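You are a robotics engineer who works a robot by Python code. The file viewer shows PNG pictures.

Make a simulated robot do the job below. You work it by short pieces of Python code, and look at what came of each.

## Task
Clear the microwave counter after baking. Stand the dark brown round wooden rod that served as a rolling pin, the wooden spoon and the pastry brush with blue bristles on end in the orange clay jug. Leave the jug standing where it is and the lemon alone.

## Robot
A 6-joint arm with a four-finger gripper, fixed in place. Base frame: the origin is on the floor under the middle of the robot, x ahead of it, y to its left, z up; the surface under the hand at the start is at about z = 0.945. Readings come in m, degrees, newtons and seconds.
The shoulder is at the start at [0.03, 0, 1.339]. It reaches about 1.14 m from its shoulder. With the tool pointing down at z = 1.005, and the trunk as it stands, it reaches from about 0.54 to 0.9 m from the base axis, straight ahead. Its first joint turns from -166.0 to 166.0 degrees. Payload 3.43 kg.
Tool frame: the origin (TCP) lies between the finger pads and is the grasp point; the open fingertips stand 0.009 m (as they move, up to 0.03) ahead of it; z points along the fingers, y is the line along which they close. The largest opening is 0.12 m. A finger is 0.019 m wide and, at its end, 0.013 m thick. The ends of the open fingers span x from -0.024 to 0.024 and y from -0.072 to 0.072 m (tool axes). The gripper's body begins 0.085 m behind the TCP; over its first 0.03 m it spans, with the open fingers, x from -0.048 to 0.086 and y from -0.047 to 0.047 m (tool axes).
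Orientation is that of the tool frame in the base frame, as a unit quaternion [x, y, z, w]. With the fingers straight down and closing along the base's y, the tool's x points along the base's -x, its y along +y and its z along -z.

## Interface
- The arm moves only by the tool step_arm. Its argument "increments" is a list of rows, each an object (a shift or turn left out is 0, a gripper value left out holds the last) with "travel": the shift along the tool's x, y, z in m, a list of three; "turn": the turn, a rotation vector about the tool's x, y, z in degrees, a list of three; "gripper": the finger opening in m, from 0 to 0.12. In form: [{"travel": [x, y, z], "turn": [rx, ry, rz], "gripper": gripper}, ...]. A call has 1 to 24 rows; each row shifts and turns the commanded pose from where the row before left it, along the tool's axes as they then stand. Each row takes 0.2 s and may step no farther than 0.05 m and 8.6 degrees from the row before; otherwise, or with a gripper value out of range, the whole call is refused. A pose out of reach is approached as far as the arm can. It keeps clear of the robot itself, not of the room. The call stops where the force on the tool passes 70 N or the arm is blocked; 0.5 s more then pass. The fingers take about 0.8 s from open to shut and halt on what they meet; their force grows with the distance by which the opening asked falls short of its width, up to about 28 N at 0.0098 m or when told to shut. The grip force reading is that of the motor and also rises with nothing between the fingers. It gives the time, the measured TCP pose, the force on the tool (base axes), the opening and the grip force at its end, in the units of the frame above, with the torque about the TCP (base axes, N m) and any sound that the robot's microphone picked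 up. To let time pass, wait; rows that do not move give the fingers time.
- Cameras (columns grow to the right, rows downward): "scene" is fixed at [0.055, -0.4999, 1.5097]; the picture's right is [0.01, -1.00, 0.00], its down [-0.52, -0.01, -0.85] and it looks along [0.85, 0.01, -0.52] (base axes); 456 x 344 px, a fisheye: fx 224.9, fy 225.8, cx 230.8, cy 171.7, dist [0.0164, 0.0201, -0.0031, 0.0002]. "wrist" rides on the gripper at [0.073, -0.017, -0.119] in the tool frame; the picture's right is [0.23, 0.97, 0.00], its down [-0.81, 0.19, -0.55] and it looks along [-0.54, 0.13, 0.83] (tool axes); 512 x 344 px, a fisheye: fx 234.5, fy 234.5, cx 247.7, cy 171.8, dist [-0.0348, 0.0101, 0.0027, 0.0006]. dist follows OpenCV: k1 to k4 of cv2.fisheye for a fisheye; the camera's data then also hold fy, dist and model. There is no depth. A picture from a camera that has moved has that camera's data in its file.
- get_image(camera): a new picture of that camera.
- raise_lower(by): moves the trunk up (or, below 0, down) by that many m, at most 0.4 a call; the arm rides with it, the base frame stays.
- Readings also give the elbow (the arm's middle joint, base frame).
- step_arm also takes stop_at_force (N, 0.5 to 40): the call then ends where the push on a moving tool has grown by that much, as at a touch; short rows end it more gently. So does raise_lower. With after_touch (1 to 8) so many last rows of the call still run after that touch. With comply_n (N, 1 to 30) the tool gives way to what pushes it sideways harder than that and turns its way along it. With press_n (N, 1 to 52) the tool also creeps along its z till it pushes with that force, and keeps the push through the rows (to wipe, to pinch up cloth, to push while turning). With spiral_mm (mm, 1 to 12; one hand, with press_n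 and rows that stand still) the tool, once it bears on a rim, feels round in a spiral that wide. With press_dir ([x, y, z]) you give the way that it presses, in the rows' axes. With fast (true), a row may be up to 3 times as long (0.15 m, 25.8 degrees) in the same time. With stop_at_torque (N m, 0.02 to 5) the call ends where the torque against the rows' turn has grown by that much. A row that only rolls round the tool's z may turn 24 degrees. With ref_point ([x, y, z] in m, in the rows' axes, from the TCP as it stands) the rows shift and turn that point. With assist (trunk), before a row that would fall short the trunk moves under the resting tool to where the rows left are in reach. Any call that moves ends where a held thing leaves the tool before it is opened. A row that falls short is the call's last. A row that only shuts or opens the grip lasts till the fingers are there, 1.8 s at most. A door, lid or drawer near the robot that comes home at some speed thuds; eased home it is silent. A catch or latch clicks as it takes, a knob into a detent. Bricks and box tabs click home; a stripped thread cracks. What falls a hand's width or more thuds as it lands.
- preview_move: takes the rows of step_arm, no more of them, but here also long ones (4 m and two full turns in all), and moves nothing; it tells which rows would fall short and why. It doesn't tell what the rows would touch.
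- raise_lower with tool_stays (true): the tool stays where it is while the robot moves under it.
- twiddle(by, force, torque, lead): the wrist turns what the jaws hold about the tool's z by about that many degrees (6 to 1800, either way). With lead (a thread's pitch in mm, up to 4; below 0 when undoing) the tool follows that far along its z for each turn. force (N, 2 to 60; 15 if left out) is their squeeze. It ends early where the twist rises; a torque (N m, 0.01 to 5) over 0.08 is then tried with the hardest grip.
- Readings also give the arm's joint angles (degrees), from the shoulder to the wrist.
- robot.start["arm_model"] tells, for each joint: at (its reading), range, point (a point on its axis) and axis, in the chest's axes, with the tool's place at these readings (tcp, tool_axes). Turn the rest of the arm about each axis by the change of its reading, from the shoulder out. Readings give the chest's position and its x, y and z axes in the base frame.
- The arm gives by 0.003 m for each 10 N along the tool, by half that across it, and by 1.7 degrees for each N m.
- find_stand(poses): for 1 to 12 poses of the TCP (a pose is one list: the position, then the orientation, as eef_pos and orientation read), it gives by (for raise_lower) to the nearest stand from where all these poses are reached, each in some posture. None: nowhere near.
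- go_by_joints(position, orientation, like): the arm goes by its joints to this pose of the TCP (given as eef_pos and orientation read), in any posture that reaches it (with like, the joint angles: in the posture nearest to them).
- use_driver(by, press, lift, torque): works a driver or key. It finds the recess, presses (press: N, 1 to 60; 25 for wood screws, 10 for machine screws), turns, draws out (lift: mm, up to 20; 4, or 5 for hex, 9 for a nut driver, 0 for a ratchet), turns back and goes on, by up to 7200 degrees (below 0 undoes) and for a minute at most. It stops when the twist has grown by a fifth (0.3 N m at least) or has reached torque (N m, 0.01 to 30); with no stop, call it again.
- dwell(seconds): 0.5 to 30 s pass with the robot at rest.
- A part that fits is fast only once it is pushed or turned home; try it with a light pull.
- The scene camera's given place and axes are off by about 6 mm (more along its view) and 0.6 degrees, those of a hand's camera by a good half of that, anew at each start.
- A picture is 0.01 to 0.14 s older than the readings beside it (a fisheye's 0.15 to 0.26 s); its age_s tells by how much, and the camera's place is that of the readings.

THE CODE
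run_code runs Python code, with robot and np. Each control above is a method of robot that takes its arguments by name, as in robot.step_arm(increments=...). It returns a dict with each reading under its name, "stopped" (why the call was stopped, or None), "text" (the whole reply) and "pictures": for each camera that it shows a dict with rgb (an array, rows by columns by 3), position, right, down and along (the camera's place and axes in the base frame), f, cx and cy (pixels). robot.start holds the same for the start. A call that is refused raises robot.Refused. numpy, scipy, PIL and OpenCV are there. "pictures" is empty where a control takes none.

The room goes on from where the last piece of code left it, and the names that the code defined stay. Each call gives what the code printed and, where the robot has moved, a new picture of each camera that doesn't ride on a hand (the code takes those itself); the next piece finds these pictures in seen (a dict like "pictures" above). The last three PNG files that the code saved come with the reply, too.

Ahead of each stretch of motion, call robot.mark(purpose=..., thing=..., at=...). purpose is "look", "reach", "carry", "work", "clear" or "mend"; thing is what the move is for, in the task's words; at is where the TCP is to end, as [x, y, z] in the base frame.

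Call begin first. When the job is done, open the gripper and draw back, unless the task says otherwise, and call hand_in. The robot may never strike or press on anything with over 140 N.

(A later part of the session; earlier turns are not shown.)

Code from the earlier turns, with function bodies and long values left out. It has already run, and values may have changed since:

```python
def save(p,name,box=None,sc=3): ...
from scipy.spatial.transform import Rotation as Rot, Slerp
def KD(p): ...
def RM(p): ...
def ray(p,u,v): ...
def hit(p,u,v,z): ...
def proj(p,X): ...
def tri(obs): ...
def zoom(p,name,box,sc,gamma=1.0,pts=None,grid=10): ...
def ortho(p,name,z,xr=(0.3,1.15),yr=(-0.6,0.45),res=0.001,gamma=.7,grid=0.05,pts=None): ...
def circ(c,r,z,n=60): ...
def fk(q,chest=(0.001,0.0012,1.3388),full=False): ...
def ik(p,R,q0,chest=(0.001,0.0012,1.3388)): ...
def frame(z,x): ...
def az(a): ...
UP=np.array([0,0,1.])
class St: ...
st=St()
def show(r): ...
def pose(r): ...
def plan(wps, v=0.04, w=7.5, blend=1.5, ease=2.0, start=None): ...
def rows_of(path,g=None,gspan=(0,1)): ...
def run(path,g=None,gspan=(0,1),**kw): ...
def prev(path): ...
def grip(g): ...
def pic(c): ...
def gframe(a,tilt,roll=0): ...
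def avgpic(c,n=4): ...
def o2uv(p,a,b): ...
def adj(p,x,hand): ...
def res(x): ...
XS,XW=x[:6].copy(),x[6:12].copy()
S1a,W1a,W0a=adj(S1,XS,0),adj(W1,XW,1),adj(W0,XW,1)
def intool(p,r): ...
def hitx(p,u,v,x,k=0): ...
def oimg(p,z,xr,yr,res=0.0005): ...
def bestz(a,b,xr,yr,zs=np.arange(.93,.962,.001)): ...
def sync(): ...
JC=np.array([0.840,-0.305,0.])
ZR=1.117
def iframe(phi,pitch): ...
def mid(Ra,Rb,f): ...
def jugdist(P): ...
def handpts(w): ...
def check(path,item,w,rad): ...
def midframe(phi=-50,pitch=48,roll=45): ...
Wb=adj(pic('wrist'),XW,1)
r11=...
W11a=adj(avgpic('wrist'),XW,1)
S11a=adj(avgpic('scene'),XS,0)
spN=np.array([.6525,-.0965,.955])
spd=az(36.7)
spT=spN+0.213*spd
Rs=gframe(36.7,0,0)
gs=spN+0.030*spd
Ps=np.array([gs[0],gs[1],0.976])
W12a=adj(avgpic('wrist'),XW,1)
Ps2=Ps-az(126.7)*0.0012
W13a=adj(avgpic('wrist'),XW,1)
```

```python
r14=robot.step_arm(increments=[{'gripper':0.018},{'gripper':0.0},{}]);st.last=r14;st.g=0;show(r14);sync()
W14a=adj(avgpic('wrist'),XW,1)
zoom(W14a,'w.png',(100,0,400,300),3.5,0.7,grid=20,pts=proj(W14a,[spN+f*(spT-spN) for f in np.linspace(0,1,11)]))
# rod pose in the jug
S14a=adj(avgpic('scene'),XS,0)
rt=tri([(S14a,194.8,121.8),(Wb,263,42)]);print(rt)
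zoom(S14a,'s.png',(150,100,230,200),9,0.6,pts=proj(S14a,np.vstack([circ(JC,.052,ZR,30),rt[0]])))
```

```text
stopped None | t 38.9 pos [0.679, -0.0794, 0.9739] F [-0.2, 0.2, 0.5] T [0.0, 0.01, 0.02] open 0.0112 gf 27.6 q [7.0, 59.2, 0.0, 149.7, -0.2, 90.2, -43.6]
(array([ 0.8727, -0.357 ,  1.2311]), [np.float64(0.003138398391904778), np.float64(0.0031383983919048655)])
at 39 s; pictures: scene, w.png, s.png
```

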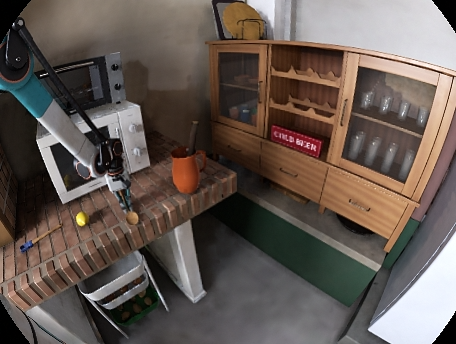

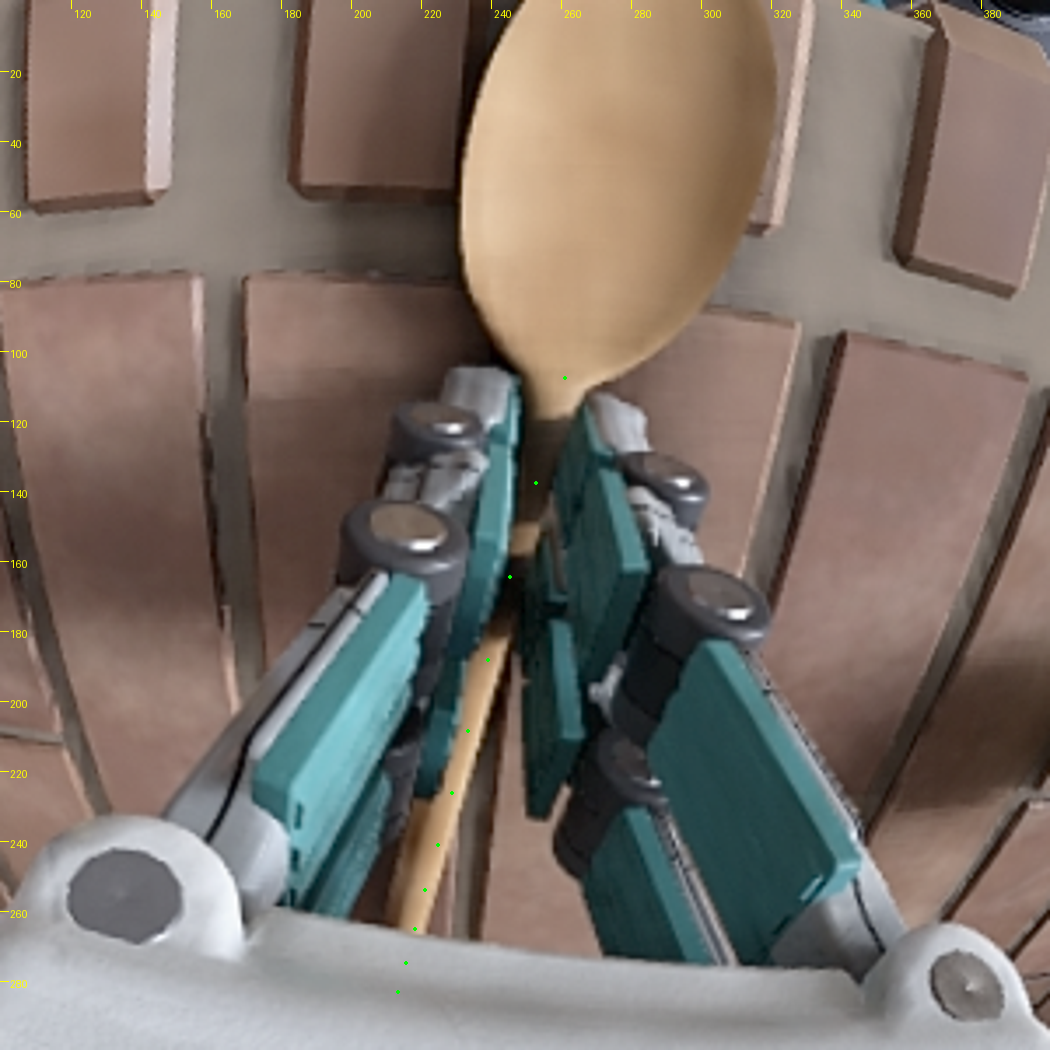

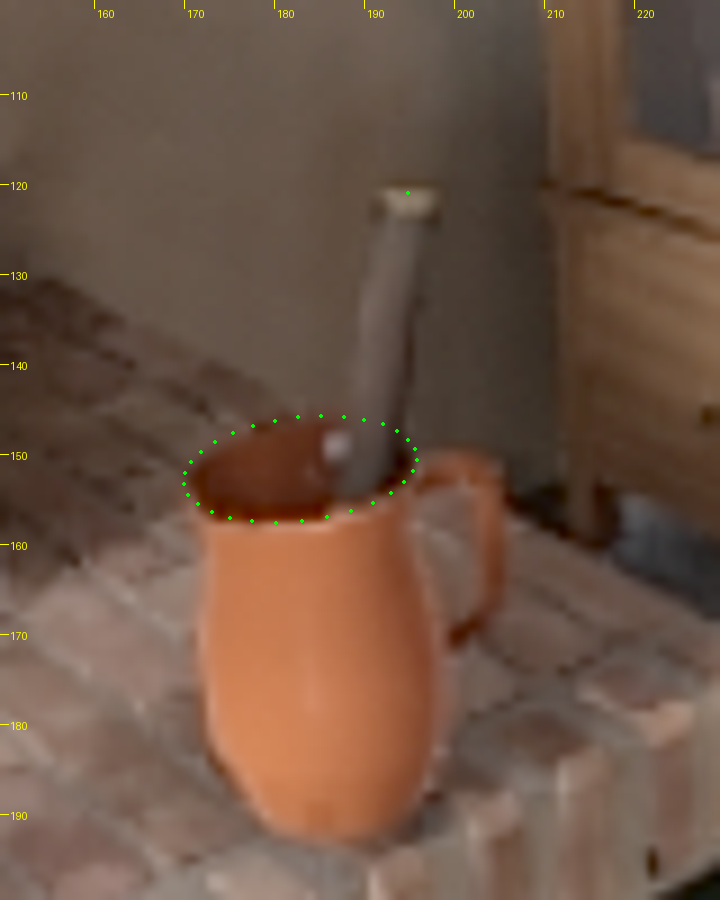

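```python
U=az(-55);V=az(35)
spTl=np.array([[x,0,.019] for x in np.linspace(.115,-.181,30)])
Ri2=iframe(-55,7)
Pa2=JC+U*-0.010+V*0.015+UP*1.155-Ri2@spTl[-1]
Pe2=JC+U*-0.020+V*0.021+UP*0.965-Ri2@spTl[-1];print(Pa2,Pe2)
p0=st.p.copy()
wps=[(p0+UP*.06-spd*.005,st.R),(np.array([.715,-.165,1.21]),midframe(-52,48,45)),(np.array([.79,-.245,1.335]),mid(midframe(-52,48,45),Ri2,.75)),(Pa2,Ri2)]
path=plan(wps,v=.04,w=7.8,blend=1.5,ease=2.2)
check(path,spTl,.011,.006);prev(path)
ok=min(jugdist(p+spTl@R.T) for p,R in path)>0.025 and min((p+spTl@R.T)[:,2].min() for p,R in path)>0.956
print(ok)
if ok:
    robot.mark(purpose='carry',thing='wooden spoon',at=Pe2.tolist())
    r15=run(path);sync()
    W15a=adj(avgpic('wrist'),XW,1);S15a=adj(avgpic('scene'),XS,0)
    I=st.p+spTl@st.R.T
    zoom(W15a,'w.png',(0,0,512,344),2.5,0.6,grid=20,pts=proj(W15a,np.vstack([I,circ(JC,.052,ZR)])));zoom(S15a,'s.png',(110,45,230,205),7,0.6,pts=proj(S15a,I[[0,-1]]))
```

```text
[ 0.8484 -0.2908  1.337 ] [ 0.8476 -0.2792  1.147 ]
[ 0.6784 -0.0798  0.9822] item: jug 0.213 mw 0.060 zmin 0.961 | hand: jug 0.176 mw 0.179 [  7.  54.   0.  82.  -1.  56. -43.]
[ 0.6769 -0.0812  1.007 ] item: jug 0.212 mw 0.062 zmin 0.986 | hand: jug 0.178 mw 0.181 [  7.  51.   0.  83.  -1.  58. -43.]
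[ 0.6786 -0.0877  1.035 ] item: jug 0.203 mw 0.065 zmin 1.011 | hand: jug 0.176 mw 0.181 [  7.  48.   0.  84.  -4.  58. -44.]
[ 0.6814 -0.0955  1.061 ] item: jug 0.195 mw 0.068 zmin 1.031 | hand: jug 0.176 mw 0.181 [  6.  46.   0.  85.  -8.  59. -46.]
[ 0.6861 -0.1053  1.0828] item: jug 0.184 mw 0.073 zmin 1.045 | hand: jug 0.169 mw 0.178 [  5.  44.   0.  86. -13.  58. -47.]
[ 0.6909 -0.1153  1.1041] item: jug 0.171 mw 0.080 zmin 1.058 | hand: jug 0.159 mw 0.172 [  4.  41.   0.  87. -19.  56. -49.]
[ 0.6958 -0.1254  1.1255] item: jug 0.154 mw 0.088 zmin 1.069 | hand: jug 0.144 mw 0.168 [  4.  39.   0.  89. -24.  54. -51.]
[ 0.7007 -0.1354  1.1469] item: jug 0.141 mw 0.098 zmin 1.080 | hand: jug 0.131 mw 0.168 [  3.  37.   0.  90. -30.  52. -53.]
[ 0.7055 -0.1454  1.1683] item: jug 0.135 mw 0.110 zmin 1.091 | hand: jug 0.124 mw 0.170 [  3.  35.   0.  92. -35.  50. -55.]
[ 0.711  -0.1557  1.1896] item: jug 0.134 mw 0.123 zmin 1.100 | hand: jug 0.124 mw 0.174 [  3.  33.   0.  93. -41.  47. -57.]
[ 0.7188 -0.167   1.2109] item: jug 0.136 mw 0.137 zmin 1.107 | hand: jug 0.128 mw 0.174 [  3.  32.   0.  94. -47.  46. -58.]
[ 0.7288 -0.1794  1.2321] item: jug 0.138 mw 0.152 zmin 1.113 | hand: jug 0.132 mw 0.171 [  3.  32.   0.  93. -53.  47. -59.]
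[ 0.7409 -0.1926  1.2532] item: jug 0.135 mw 0.169 zmin 1.119 | hand: jug 0.132 mw 0.166 [  3.  33.   0.  92. -59.  48. -61.]
[ 0.7536 -0.2061  1.2743] item: jug 0.126 mw 0.187 zmin 1.126 | hand: jug 0.135 mw 0.162 [  3.  33.   0.  90. -66.  49. -63.]
[ 0.7662 -0.2196  1.2954] item: jug 0.111 mw 0.207 zmin 1.135 | hand: jug 0.146 mw 0.162 [  3.  34.   0.  89. -72.  50. -64.]
[ 0.7806 -0.2341  1.3144] item: jug 0.088 mw 0.226 zmin 1.145 | hand: jug 0.161 mw 0.164 [  4.  35.   0.  87. -79.  50. -66.]
[ 0.7999 -0.2514  1.3277] item: jug 0.055 mw 0.245 zmin 1.151 | hand: jug 0.175 mw 0.168 [  5.  38.   0.  85. -86.  50. -67.]
[ 0.8226 -0.2706  1.3361] item: jug 0.033 mw 0.263 zmin 1.155 | hand: jug 0.189 mw 0.174 [  6.  40.   0.  81. -93.  49. -68.]
[ 0.8419 -0.2858  1.3367] item: jug 0.040 mw 0.274 zmin 1.155 | hand: jug 0.191 mw 0.178 [  7.  43.   0.  78. -98.  48. -69.]
[ 0.8484 -0.2908  1.337 ] item: jug 0.045 mw 0.278 zmin 1.155 | hand: jug 0.188 mw 0.180 [  8.  44.   0.  77. -99.  48. -69.]
20 every row is in reach
True
stopped None | t 43.2 pos [0.8466, -0.2923, 1.3393] F [0.9, -0.4, 0.5] T [0.05, 0.02, 0.0] open 0.0112 gf 27.8 q [8.0, 45.3, 0.0, 132.5, -80.8, 47.2, -95.9]
rows 20 err [-0.0018 -0.0015  0.0023] [ 0.0999 -0.2012  0.1499]
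at 43 s; pictures: scene, w.png, s.png
```

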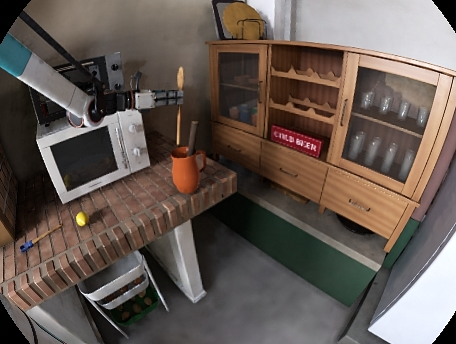

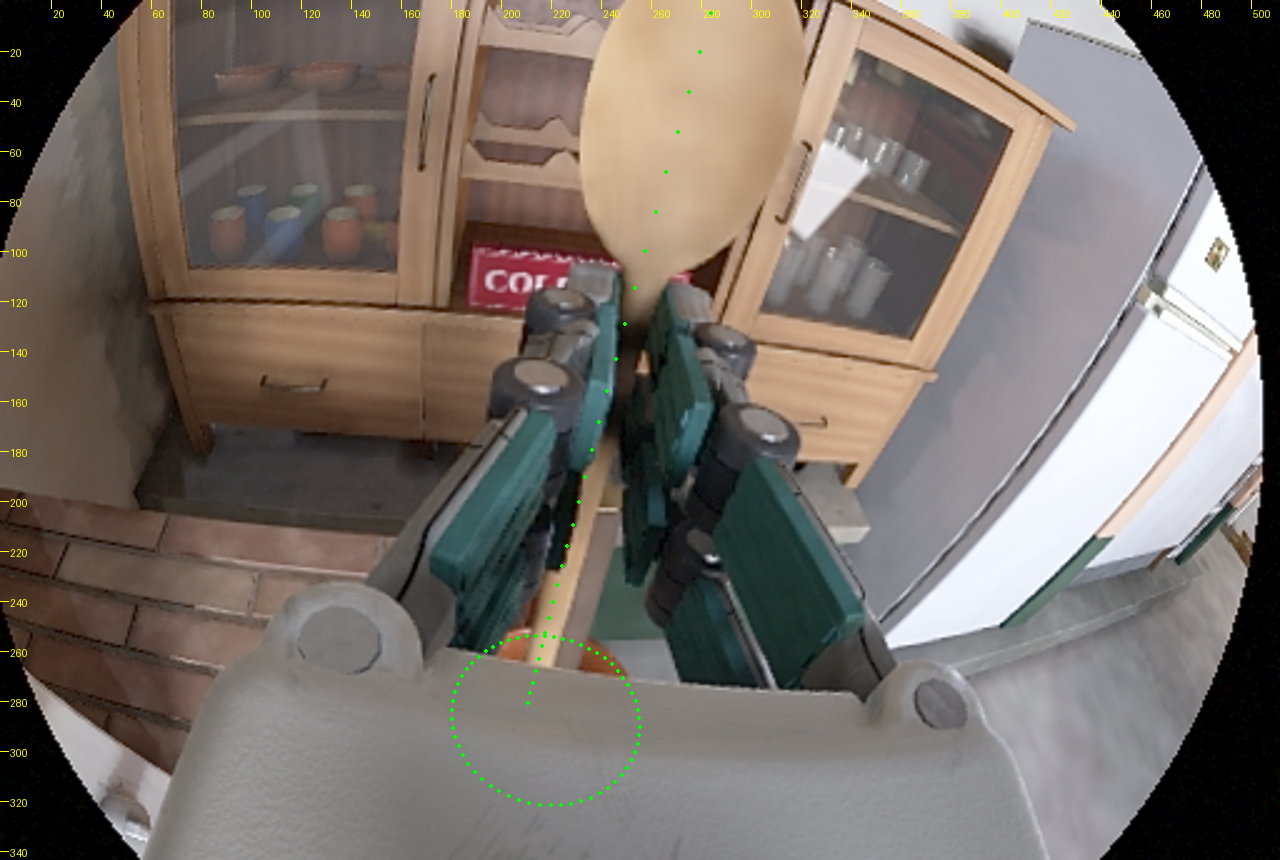

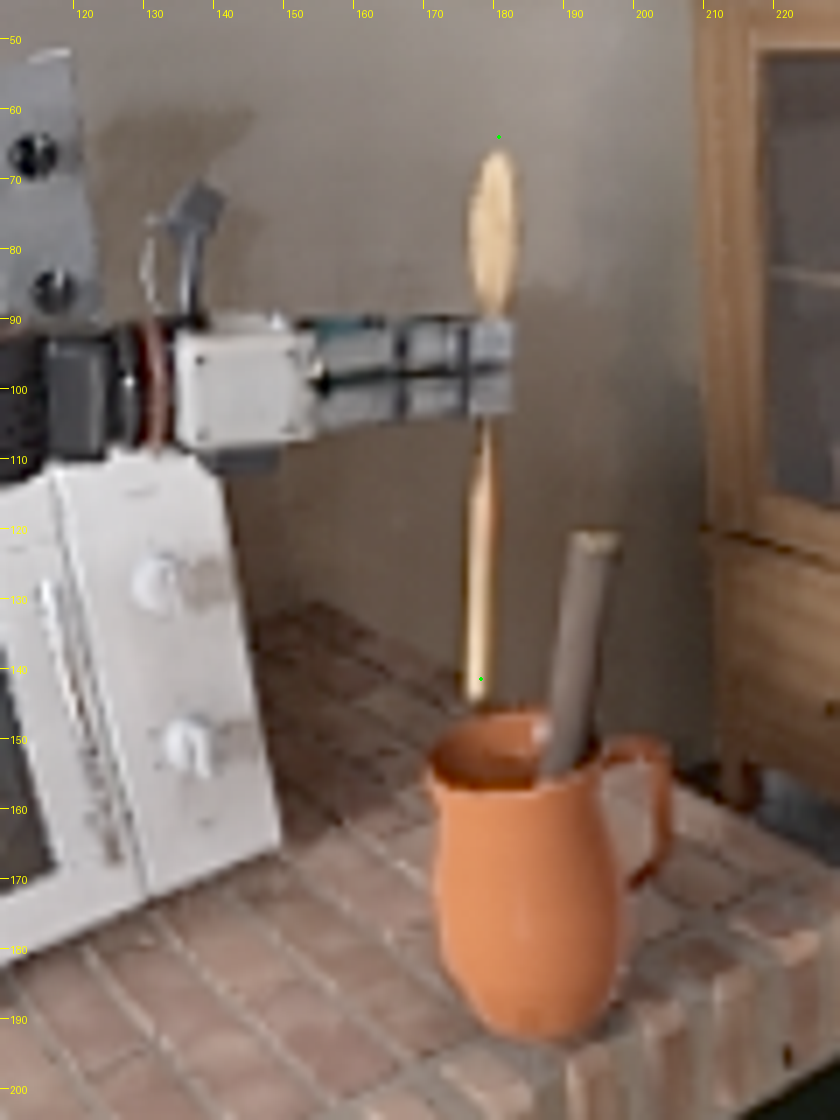

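```python
Pe2=JC+U*-0.018+V*0.021+UP*0.965-Ri2@spTl[-1]
r=run(plan([(Pe2+UP*0.035,Ri2)],v=.025,ease=2.5));sync()
Sx=adj(pic('scene'),XS,0);px=st.p.copy()
if not r['stopped'] and np.linalg.norm(r['wrist_force'])<2.5:
    r=run(plan([(Pe2,Ri2)],v=.0035,ease=0),stop_at_force=2.5);sync()
W16a=adj(avgpic('wrist'),XW,1);S16a=adj(avgpic('scene'),XS,0)
I=st.p+spTl@st.R.T;print(I[-1])
zoom(W16a,'w.png',(0,0,512,344),2.5,0.6,grid=20,pts=proj(W16a,np.vstack([I,circ(JC,.052,ZR)])));zoom(S16a,'s.png',(130,85,230,205),8,0.6,pts=proj(S16a,np.vstack([I[[0,-1]],circ(JC,.052,ZR,30)])))
```

```text
stopped None | t 45.5 pos [0.8508, -0.2793, 1.1814] F [0.6, -0.1, -1.8] T [0.02, 0.01, -0.04] open 0.0112 gf 28.2 q [7.0, 62.1, 0.0, 146.2, -80.8, 48.2, -96.0]
rows 9 err [ 0.0021  0.0015 -0.0006] [-0.0759 -0.0241  0.2744]
stopped None | t 47.9 pos [0.8464, -0.2809, 1.1472] F [1.0, 0.1, -0.9] T [0.01, -0.01, -0.02] open 0.0112 gf 28.6 q [7.1, 65.9, 0.0, 148.7, -80.8, 48.6, -96.0]
rows 10 err [-0.0023 -0.0001  0.0002] [-0.0931  0.0071 -0.3055]
[ 0.8446 -0.2786  0.9652]
at 48 s; pictures: scene, w.png, s.png
```

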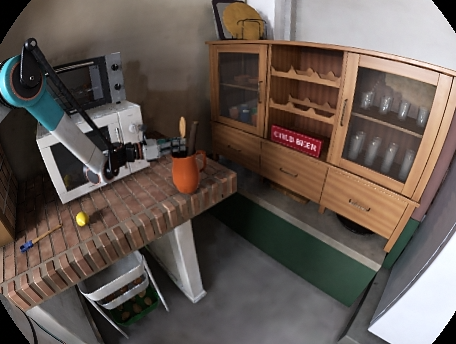

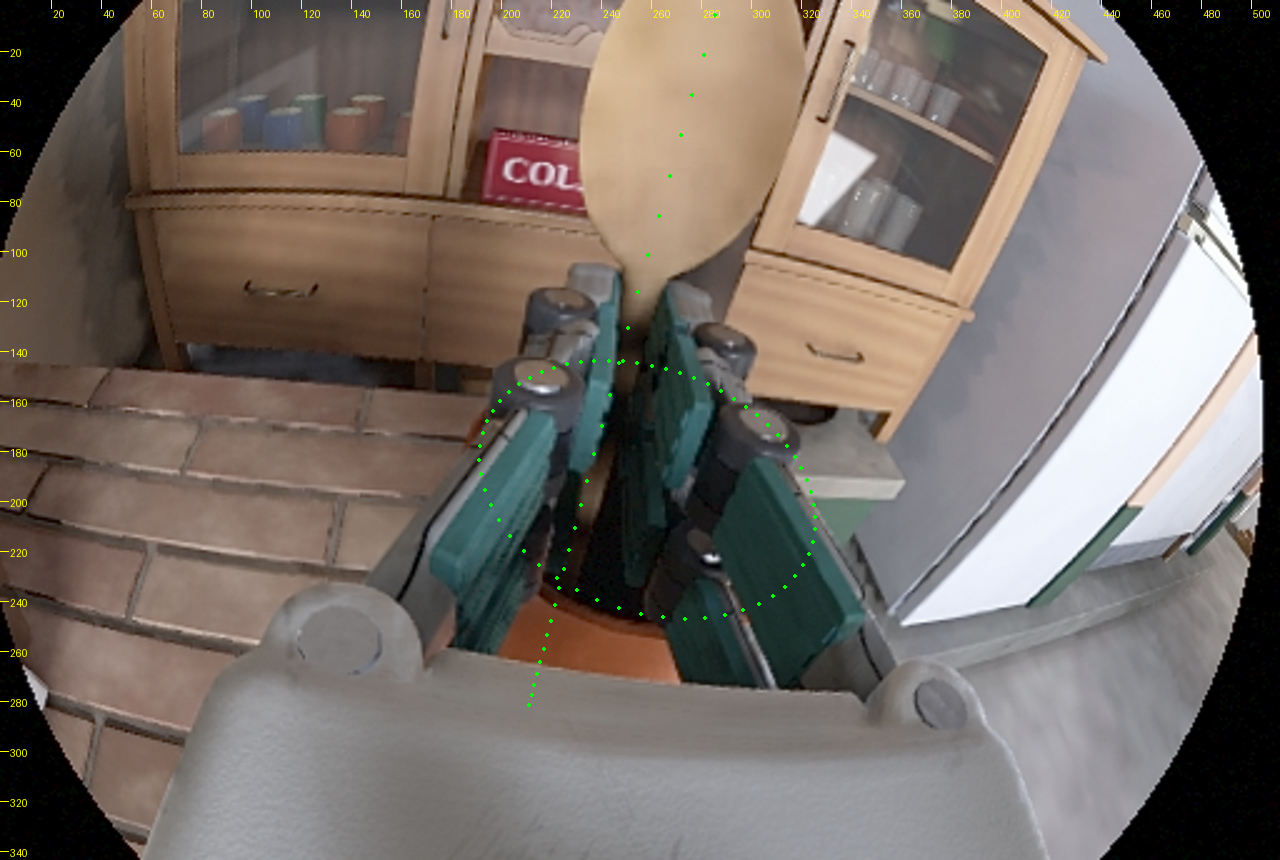

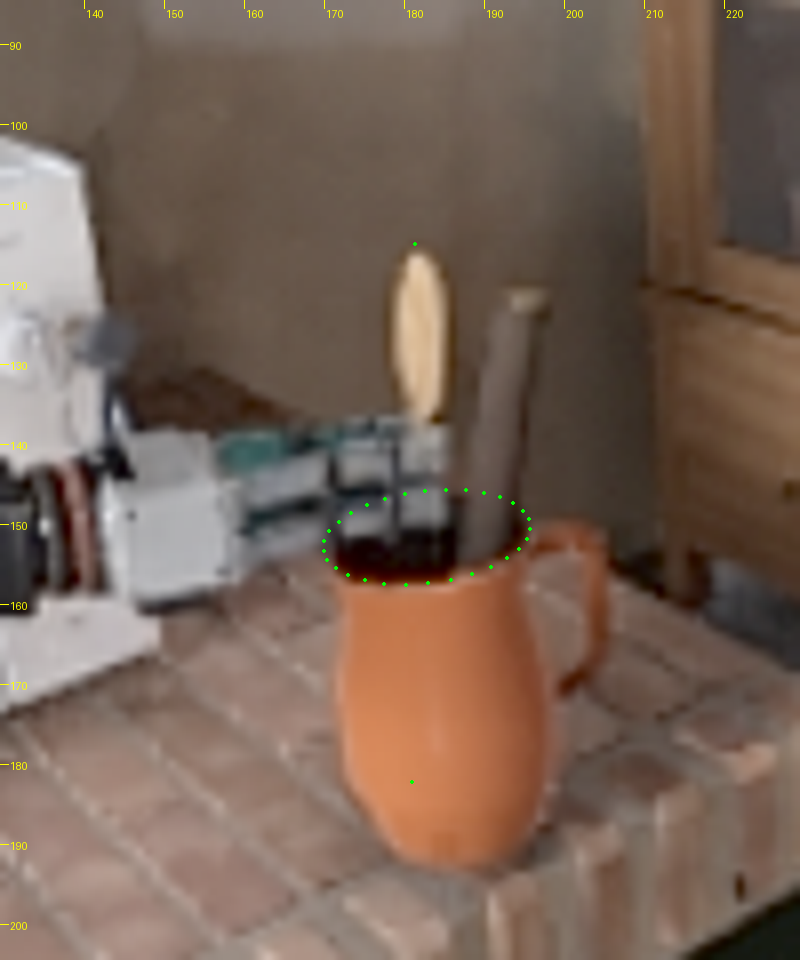

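```python
back=st.p-st.R[:,2]*0.08+UP*0.008
robot.mark(purpose='clear',thing='wooden spoon',at=back.tolist())
r=robot.step_arm(increments=[{'gripper':0.016},{'gripper':0.025},{'gripper':0.034},{},{}]);st.last=r;st.g=.034;show(r);sync()
Sx=adj(pic('scene'),XS,0);zoom(Sx,'s0.png',(130,85,230,205),6,0.6)
r=run(plan([(back,st.R)],v=.025,ease=2),g=0.05,gspan=(0.4,1));sync()
W17a=adj(avgpic('wrist'),XW,1);S17a=adj(avgpic('scene'),XS,0)
zoom(W17a,'w.png',(100,0,400,300),3.5,0.5,grid=20,pts=proj(W17a,circ(JC,.052,ZR)));zoom(S17a,'s.png',(130,85,230,205),8,0.6,pts=proj(S17a,circ(JC,.052,ZR,30)))
```

```text
stopped None | t 49.9 pos [0.8459, -0.2819, 1.148] F [0.0, 0.6, 0.5] T [-0.01, 0.02, 0.02] open 0.034 gf 0.1 q [7.1, 65.8, 0.0, 148.7, -80.8, 48.5, -95.9]
stopped None | t 51.6 pos [0.8013, -0.2134, 1.1628] F [0.1, 0.1, 0.7] T [0.03, 0.03, 0.01] open 0.05 gf 0.2 q [1.4, 60.7, 0.0, 154.2, -81.4, 54.4, -94.9]
rows 6 err [ 0.0001  0.0022 -0.002 ] [ 0.0663  0.1479 -0.1385]
at 52 s; pictures: scene, s0.png, w.png, s.png
```

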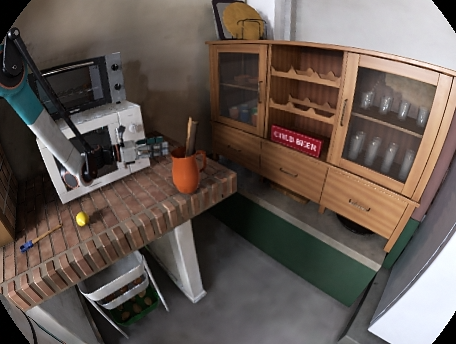

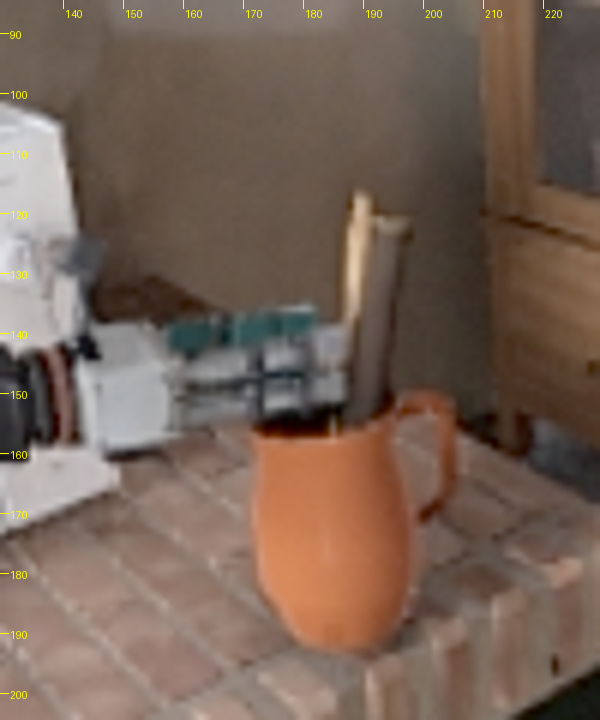

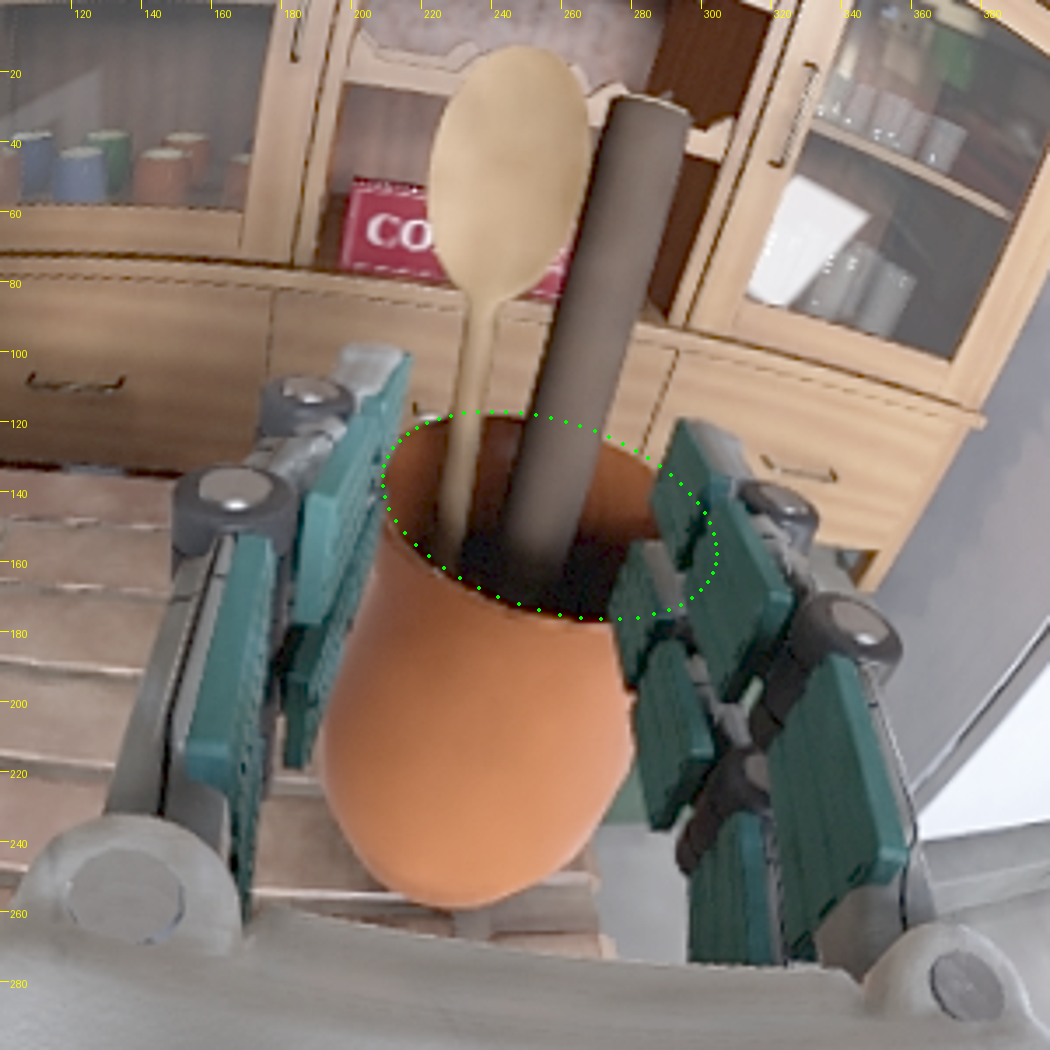

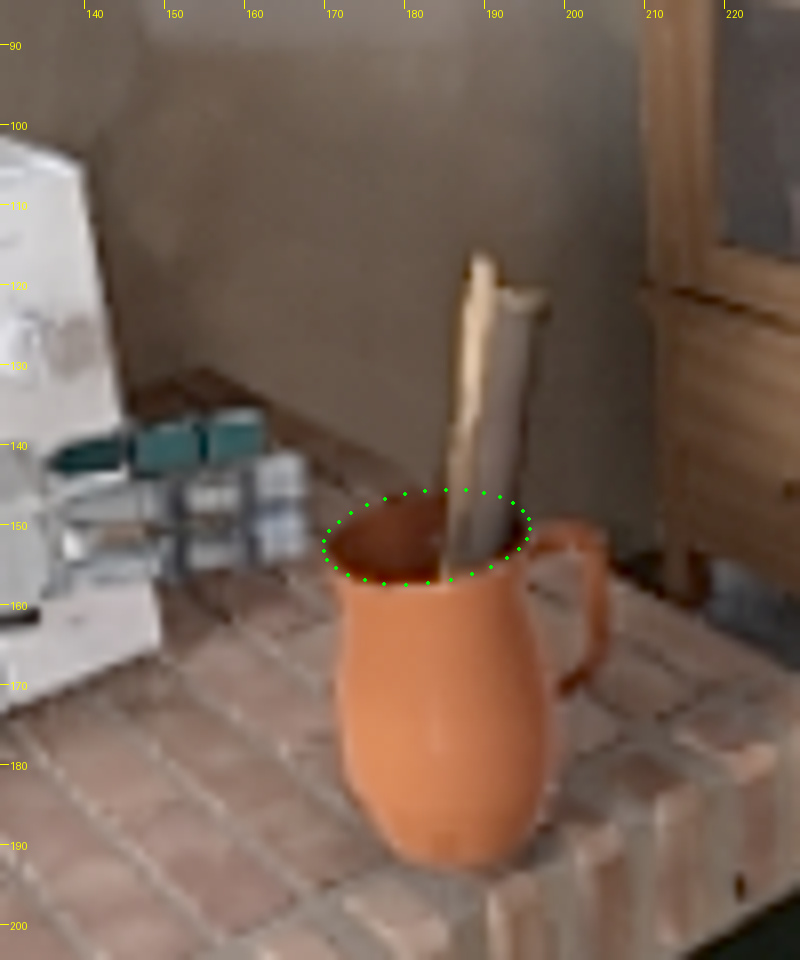

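```python
print('wall bottom',tri([(W0a,333,93),(W1a,423,197)]),tri([(W0a,360,80),(W1a,437,200)]))
print('wall mid',tri([(W0a,364,123),(W1a,441,251.5)]),tri([(W0a,400,103.5),(W1a,454,251.5)]))
print('wall top',tri([(W0a,428,192),(W1a,442,323)]),tri([(W0a,474,159),(W1a,468,300)]))
wc=st.p-st.R[:,2]*0.243
zoom(S17a,'s.png',(0,20,180,270),5,0.55,pts=proj(S17a,[wc+UP*k for k in(-.1,-.075,-.05,0,.05,.075,.1)]))
brT=np.array([.5588,.1864,.951]);brN=np.array([.4369,.2738,.951]);bd=(brT-brN)/np.linalg.norm(brT-brN);ba=np.degrees(np.arctan2(bd[1],bd[0]));print(ba)
ortho(W0a,'o0.png',0.953,(0.34,0.62),(0.12,0.46),0.0004,gamma=.8,grid=.02,pts=[brT,brN])
ortho(W12a,'o1.png',0.953,(0.34,0.62),(0.12,0.46),0.0004,gamma=.8,grid=.02,pts=[brT,brN])
Rb=gframe(ba,0,0);gb=brN-bd*0.02;Pbr=np.array([gb[0],gb[1],.976])
def P7(p,R): return list(map(float,p))+Rot.from_matrix(R).as_quat().tolist()
print(robot.find_stand(poses=[P7(Pbr,Rb),P7(Pbr+UP*.1,Rb),P7(Pa2,Ri2),P7(Pe2,Ri2)])['text'])
prev(plan([(Pbr+UP*.1,Rb),(Pbr,Rb)]))
```

```text
wall bottom (array([0.4253, 0.3932, 0.9521]), [np.float64(0.00041138701214388164), np.float64(0.0004113870121439659)]) (array([0.3644, 0.4511, 0.9542]), [np.float64(0.0022670772166918135), np.float64(0.0022670772166916904)])
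wall mid (array([0.4286, 0.3894, 1.1471]), [np.float64(0.0009919922718017767), np.float64(0.0009919922718017512)]) (array([0.3672, 0.4492, 1.1483]), [np.float64(0.00027301543126640934), np.float64(0.00027301543126648144)])
wall top (array([0.4497, 0.4182, 1.3403]), [np.float64(0.014831232625166448), np.float64(0.014831232625166594)]) (array([0.3602, 0.4838, 1.3185]), [np.float64(0.012638681016065925), np.float64(0.012638681016066139)])
-35.63980919808668
by: -0.1
27 would fall short: row 23, 24 (row 23: joint 3 at its end (1 is at the shoulder); short by 0.03 m and 0.0 degrees; the last pose is in reach with the trunk moved by -0.05 m; with assist the robot looks for a place from which the rows are in reach)
at 52 s; pictures: scene, s.png, o0.png, o1.png
```

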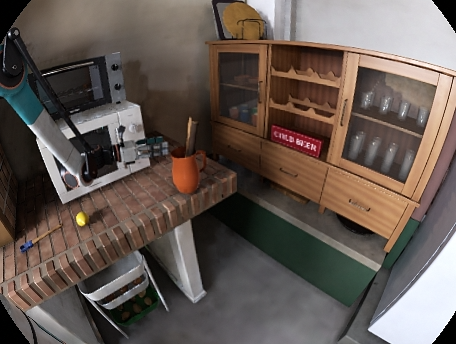

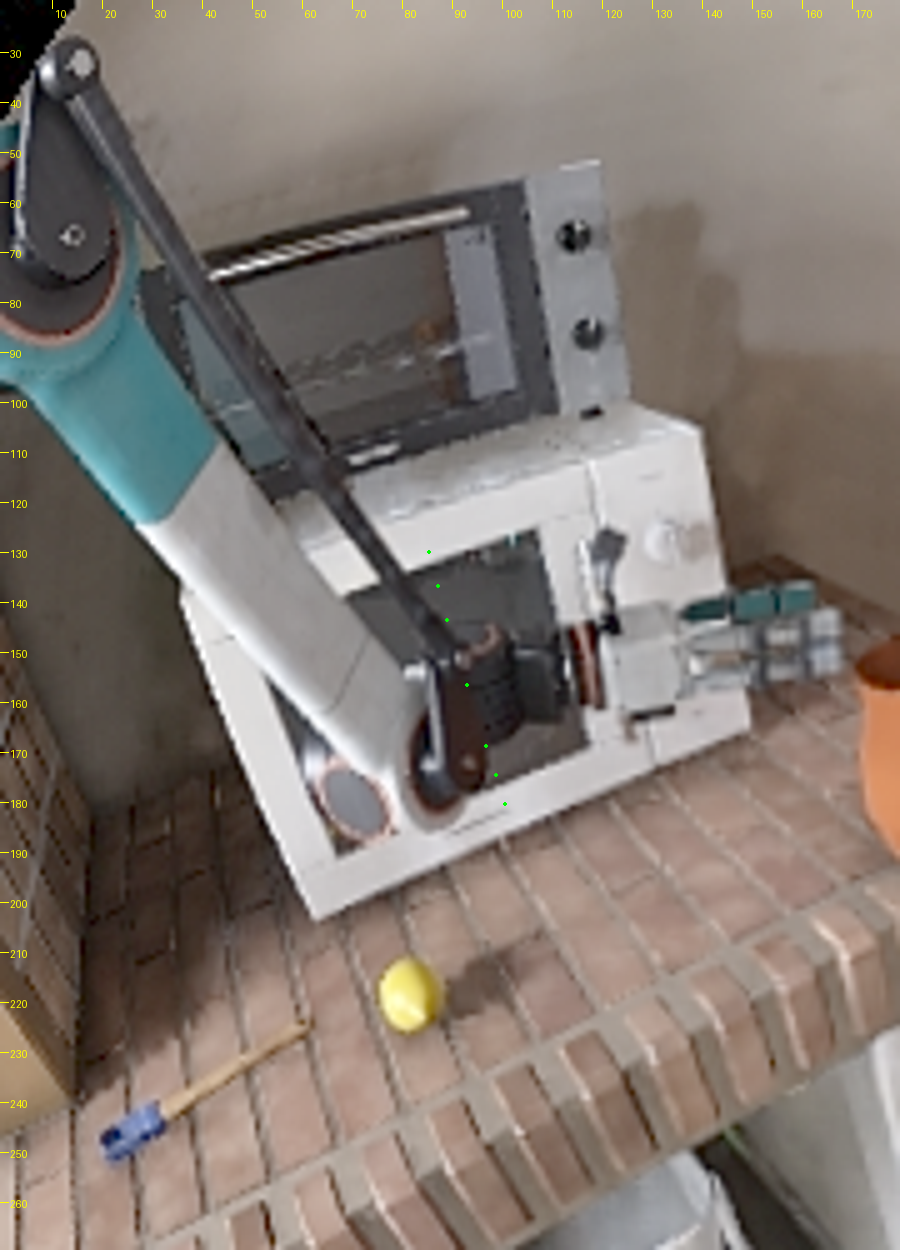

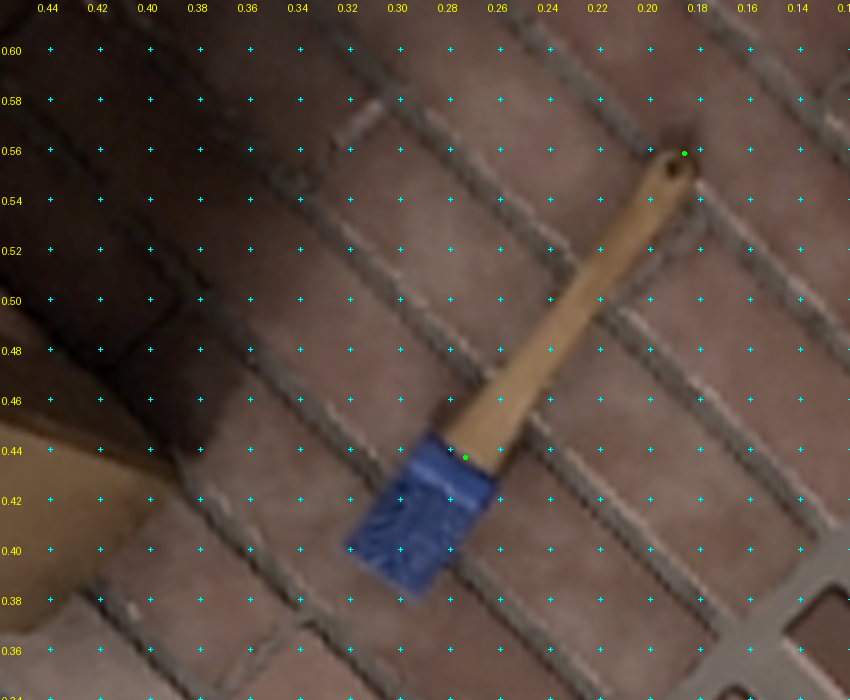

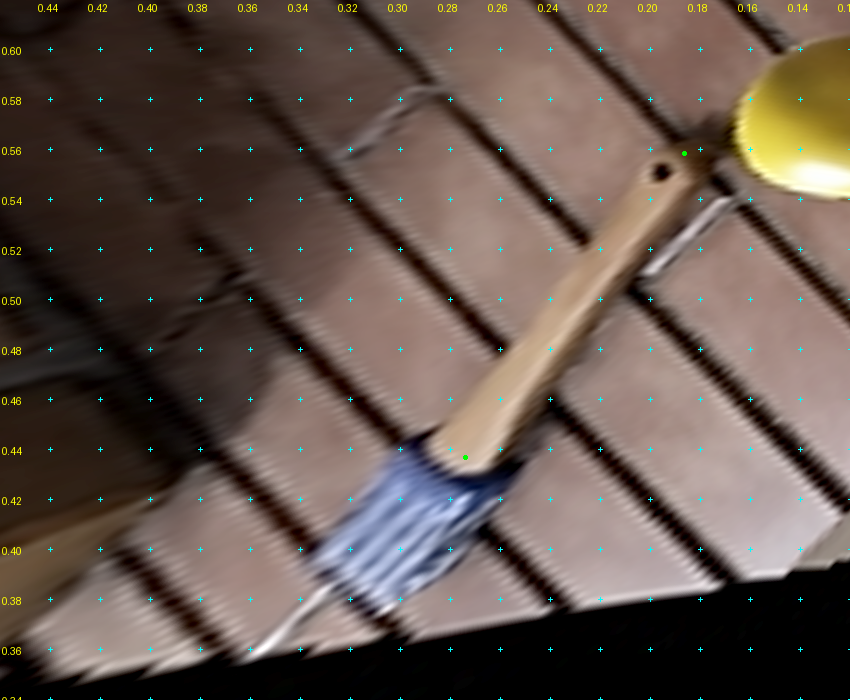

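```python
gb=brN-bd*0.022;Pbr=np.array([gb[0],gb[1],.976])
wps=[(np.array([.64,-.04,1.17]),midframe(-45,55,70)),(np.array([.475,.175,1.14]),gframe(0,0,0)),(Pbr+UP*.14+az(-110)*0.008,Rb)]
path=plan(wps,v=.046,w=8.3,blend=2,ease=2)
prev(path)
n=np.array([.676,.737,0]);print(min(.6375-((p+handpts(.05)@R.T)@n).max() for p,R in path),min(np.linalg.norm((p+handpts(.05)@R.T)[:,:2]-[.427,.391],axis=1).min() for p,R in path))
robot.mark(purpose='reach',thing='pastry brush with blue bristles',at=Pbr.tolist())
r=run(path,g=0.056);sync()
W18a=adj(avgpic('wrist'),XW,1);S18a=adj(avgpic('scene'),XS,0)
zoom(W18a,'w.png',(0,0,512,344),2.5,0.7,grid=20,pts=proj(W18a,[brN+bd*s for s in(-.055,0,.05,.1,.15)]))
zoom(S18a,'s.png',(0,60,230,290),4,0.6)
```

```text
25 every row is in reach
0.09797245269081034 0.05089685073503433
stopped None | t 58.2 pos [0.4165, 0.2752, 1.1154] F [0.2, 0.7, 0.7] T [0.03, 0.0, -0.04] open 0.0558 gf 0.0 q [-35.7, 28.8, 0.0, 153.5, -0.3, 90.1, 71.2]
rows 25 err [ 0.0002 -0.0039 -0.0006] [-0.3625 -0.0039  0.1112]
at 58 s; pictures: scene, w.png, s.png
```

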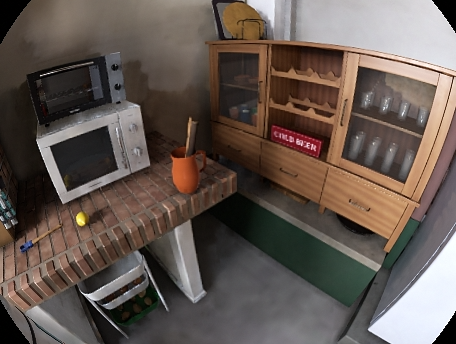

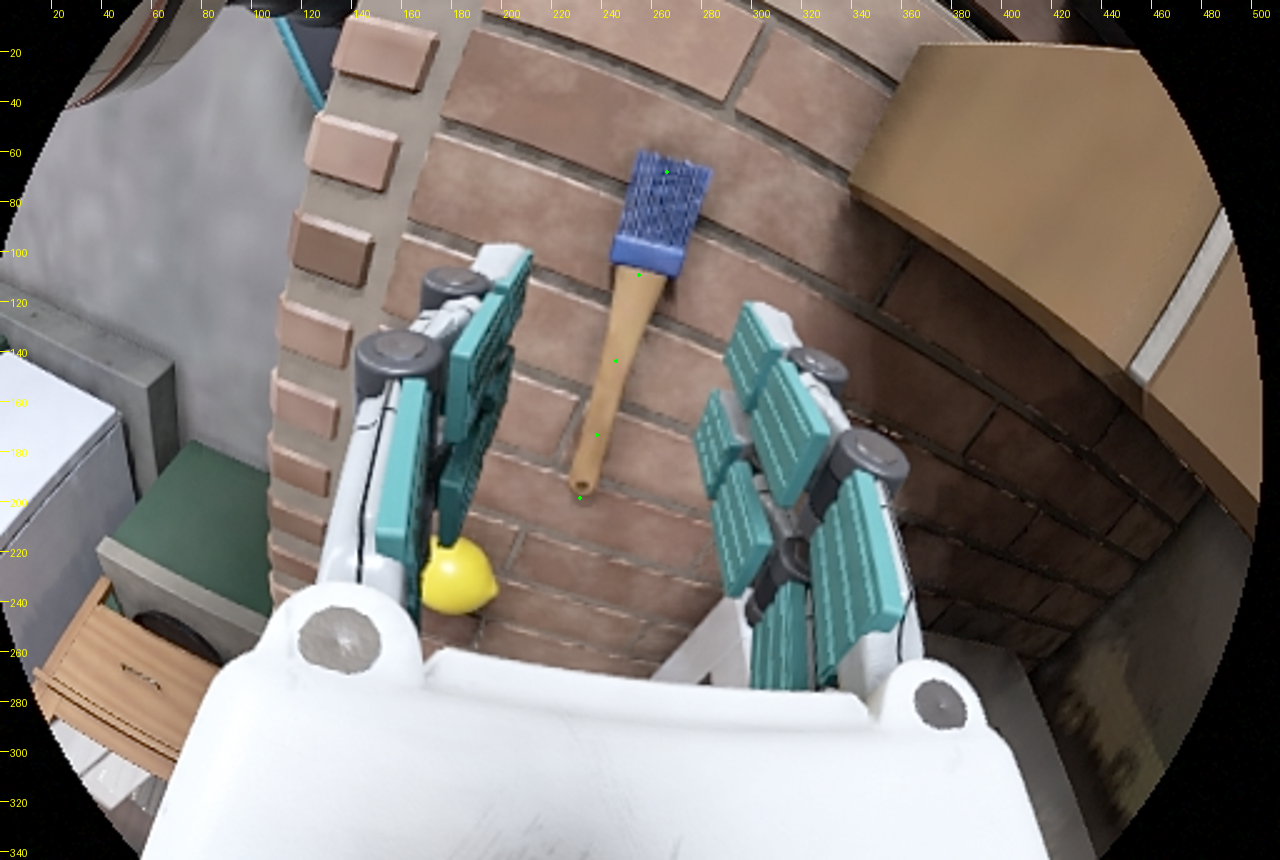

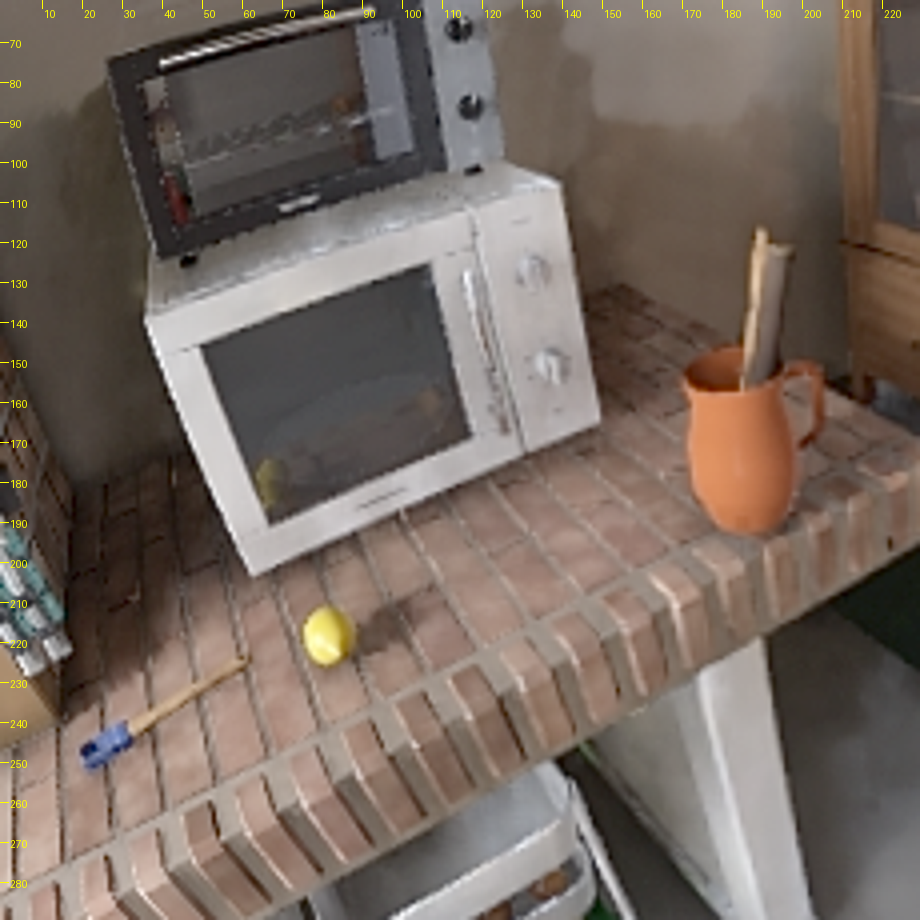

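```python
r=robot.raise_lower(by=-0.10);st.last=r;show(r);sync()
W19a=adj(avgpic('wrist'),XW,1)
zoom(W19a,'w.png',(100,0,400,300),3.5,0.7,grid=20,pts=proj(W19a,[brN+bd*s for s in(-.055,0,.05,.1,.15)]))
ortho(W19a,'o0.png',0.955,(0.36,0.58),(0.15,0.37),0.0003,gamma=.8,grid=.02,pts=[brT,brN,Pbr])
```

```text
stopped None | t 60.0 pos [0.4156, 0.2751, 1.0154] F [-0.1, 0.4, -0.7] T [0.01, 0.0, -0.01] open 0.0558 gf 0.0 q [-35.6, 28.9, 0.0, 153.6, -0.2, 90.1, 71.0]
at 60 s; pictures: scene, w.png, o0.png
```

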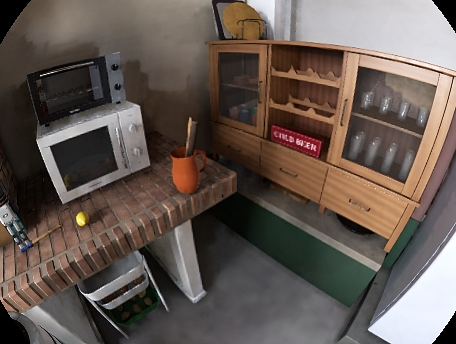

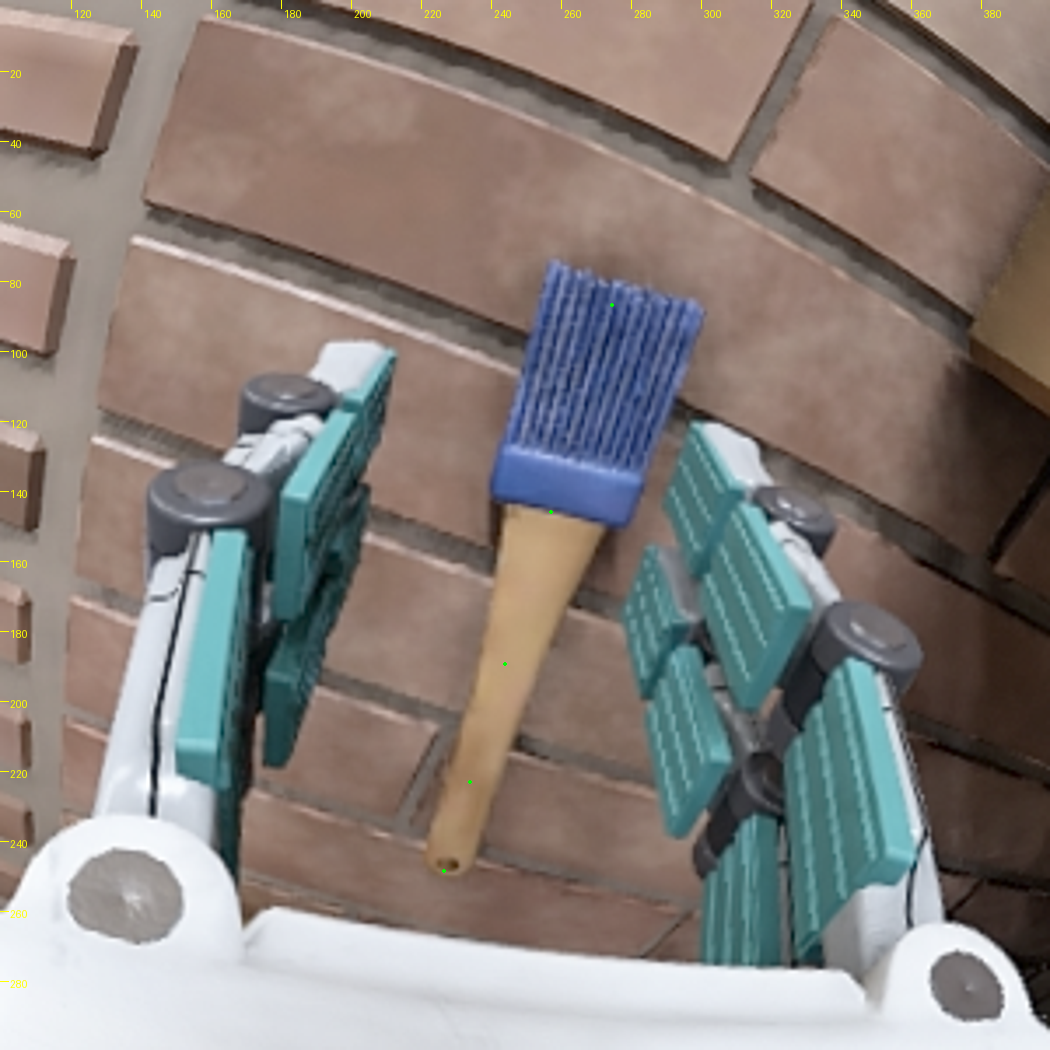

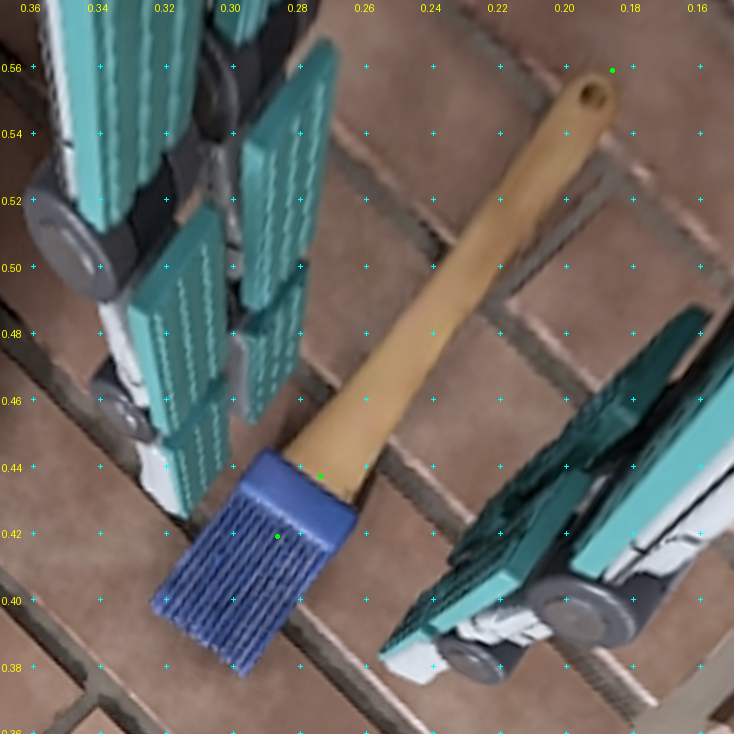

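```python
brN=np.array([.4355,.2762,.951]);brT=brN+bd*0.150
gb=brN-bd*0.021;Pbr=np.array([gb[0],gb[1],.9755])
r=run(plan([(Pbr+UP*.018,Rb),(Pbr,Rb)],v=.005,ease=2),g=0.052,stop_at_force=4);sync()
W20a=adj(avgpic('wrist'),XW,1)
zoom(W20a,'w.png',(100,0,400,300),3.5,0.7,grid=20,pts=proj(W20a,[brN+bd*s for s in(-.055,0,.05,.1,.15)]))
```

```text
stopped None | t 62.5 pos [0.4188, 0.2896, 0.9754] F [-0.7, -0.6, -0.6] T [0.05, -0.01, 0.0] open 0.0534 gf 0.0 q [-36.8, 35.6, 0.0, 158.9, -0.2, 89.7, 72.7]
rows 11 err [ 0.0004  0.0012 -0.0001] [ 0.0039 -0.3625 -0.2513]
at 63 s; pictures: scene, w.png
```

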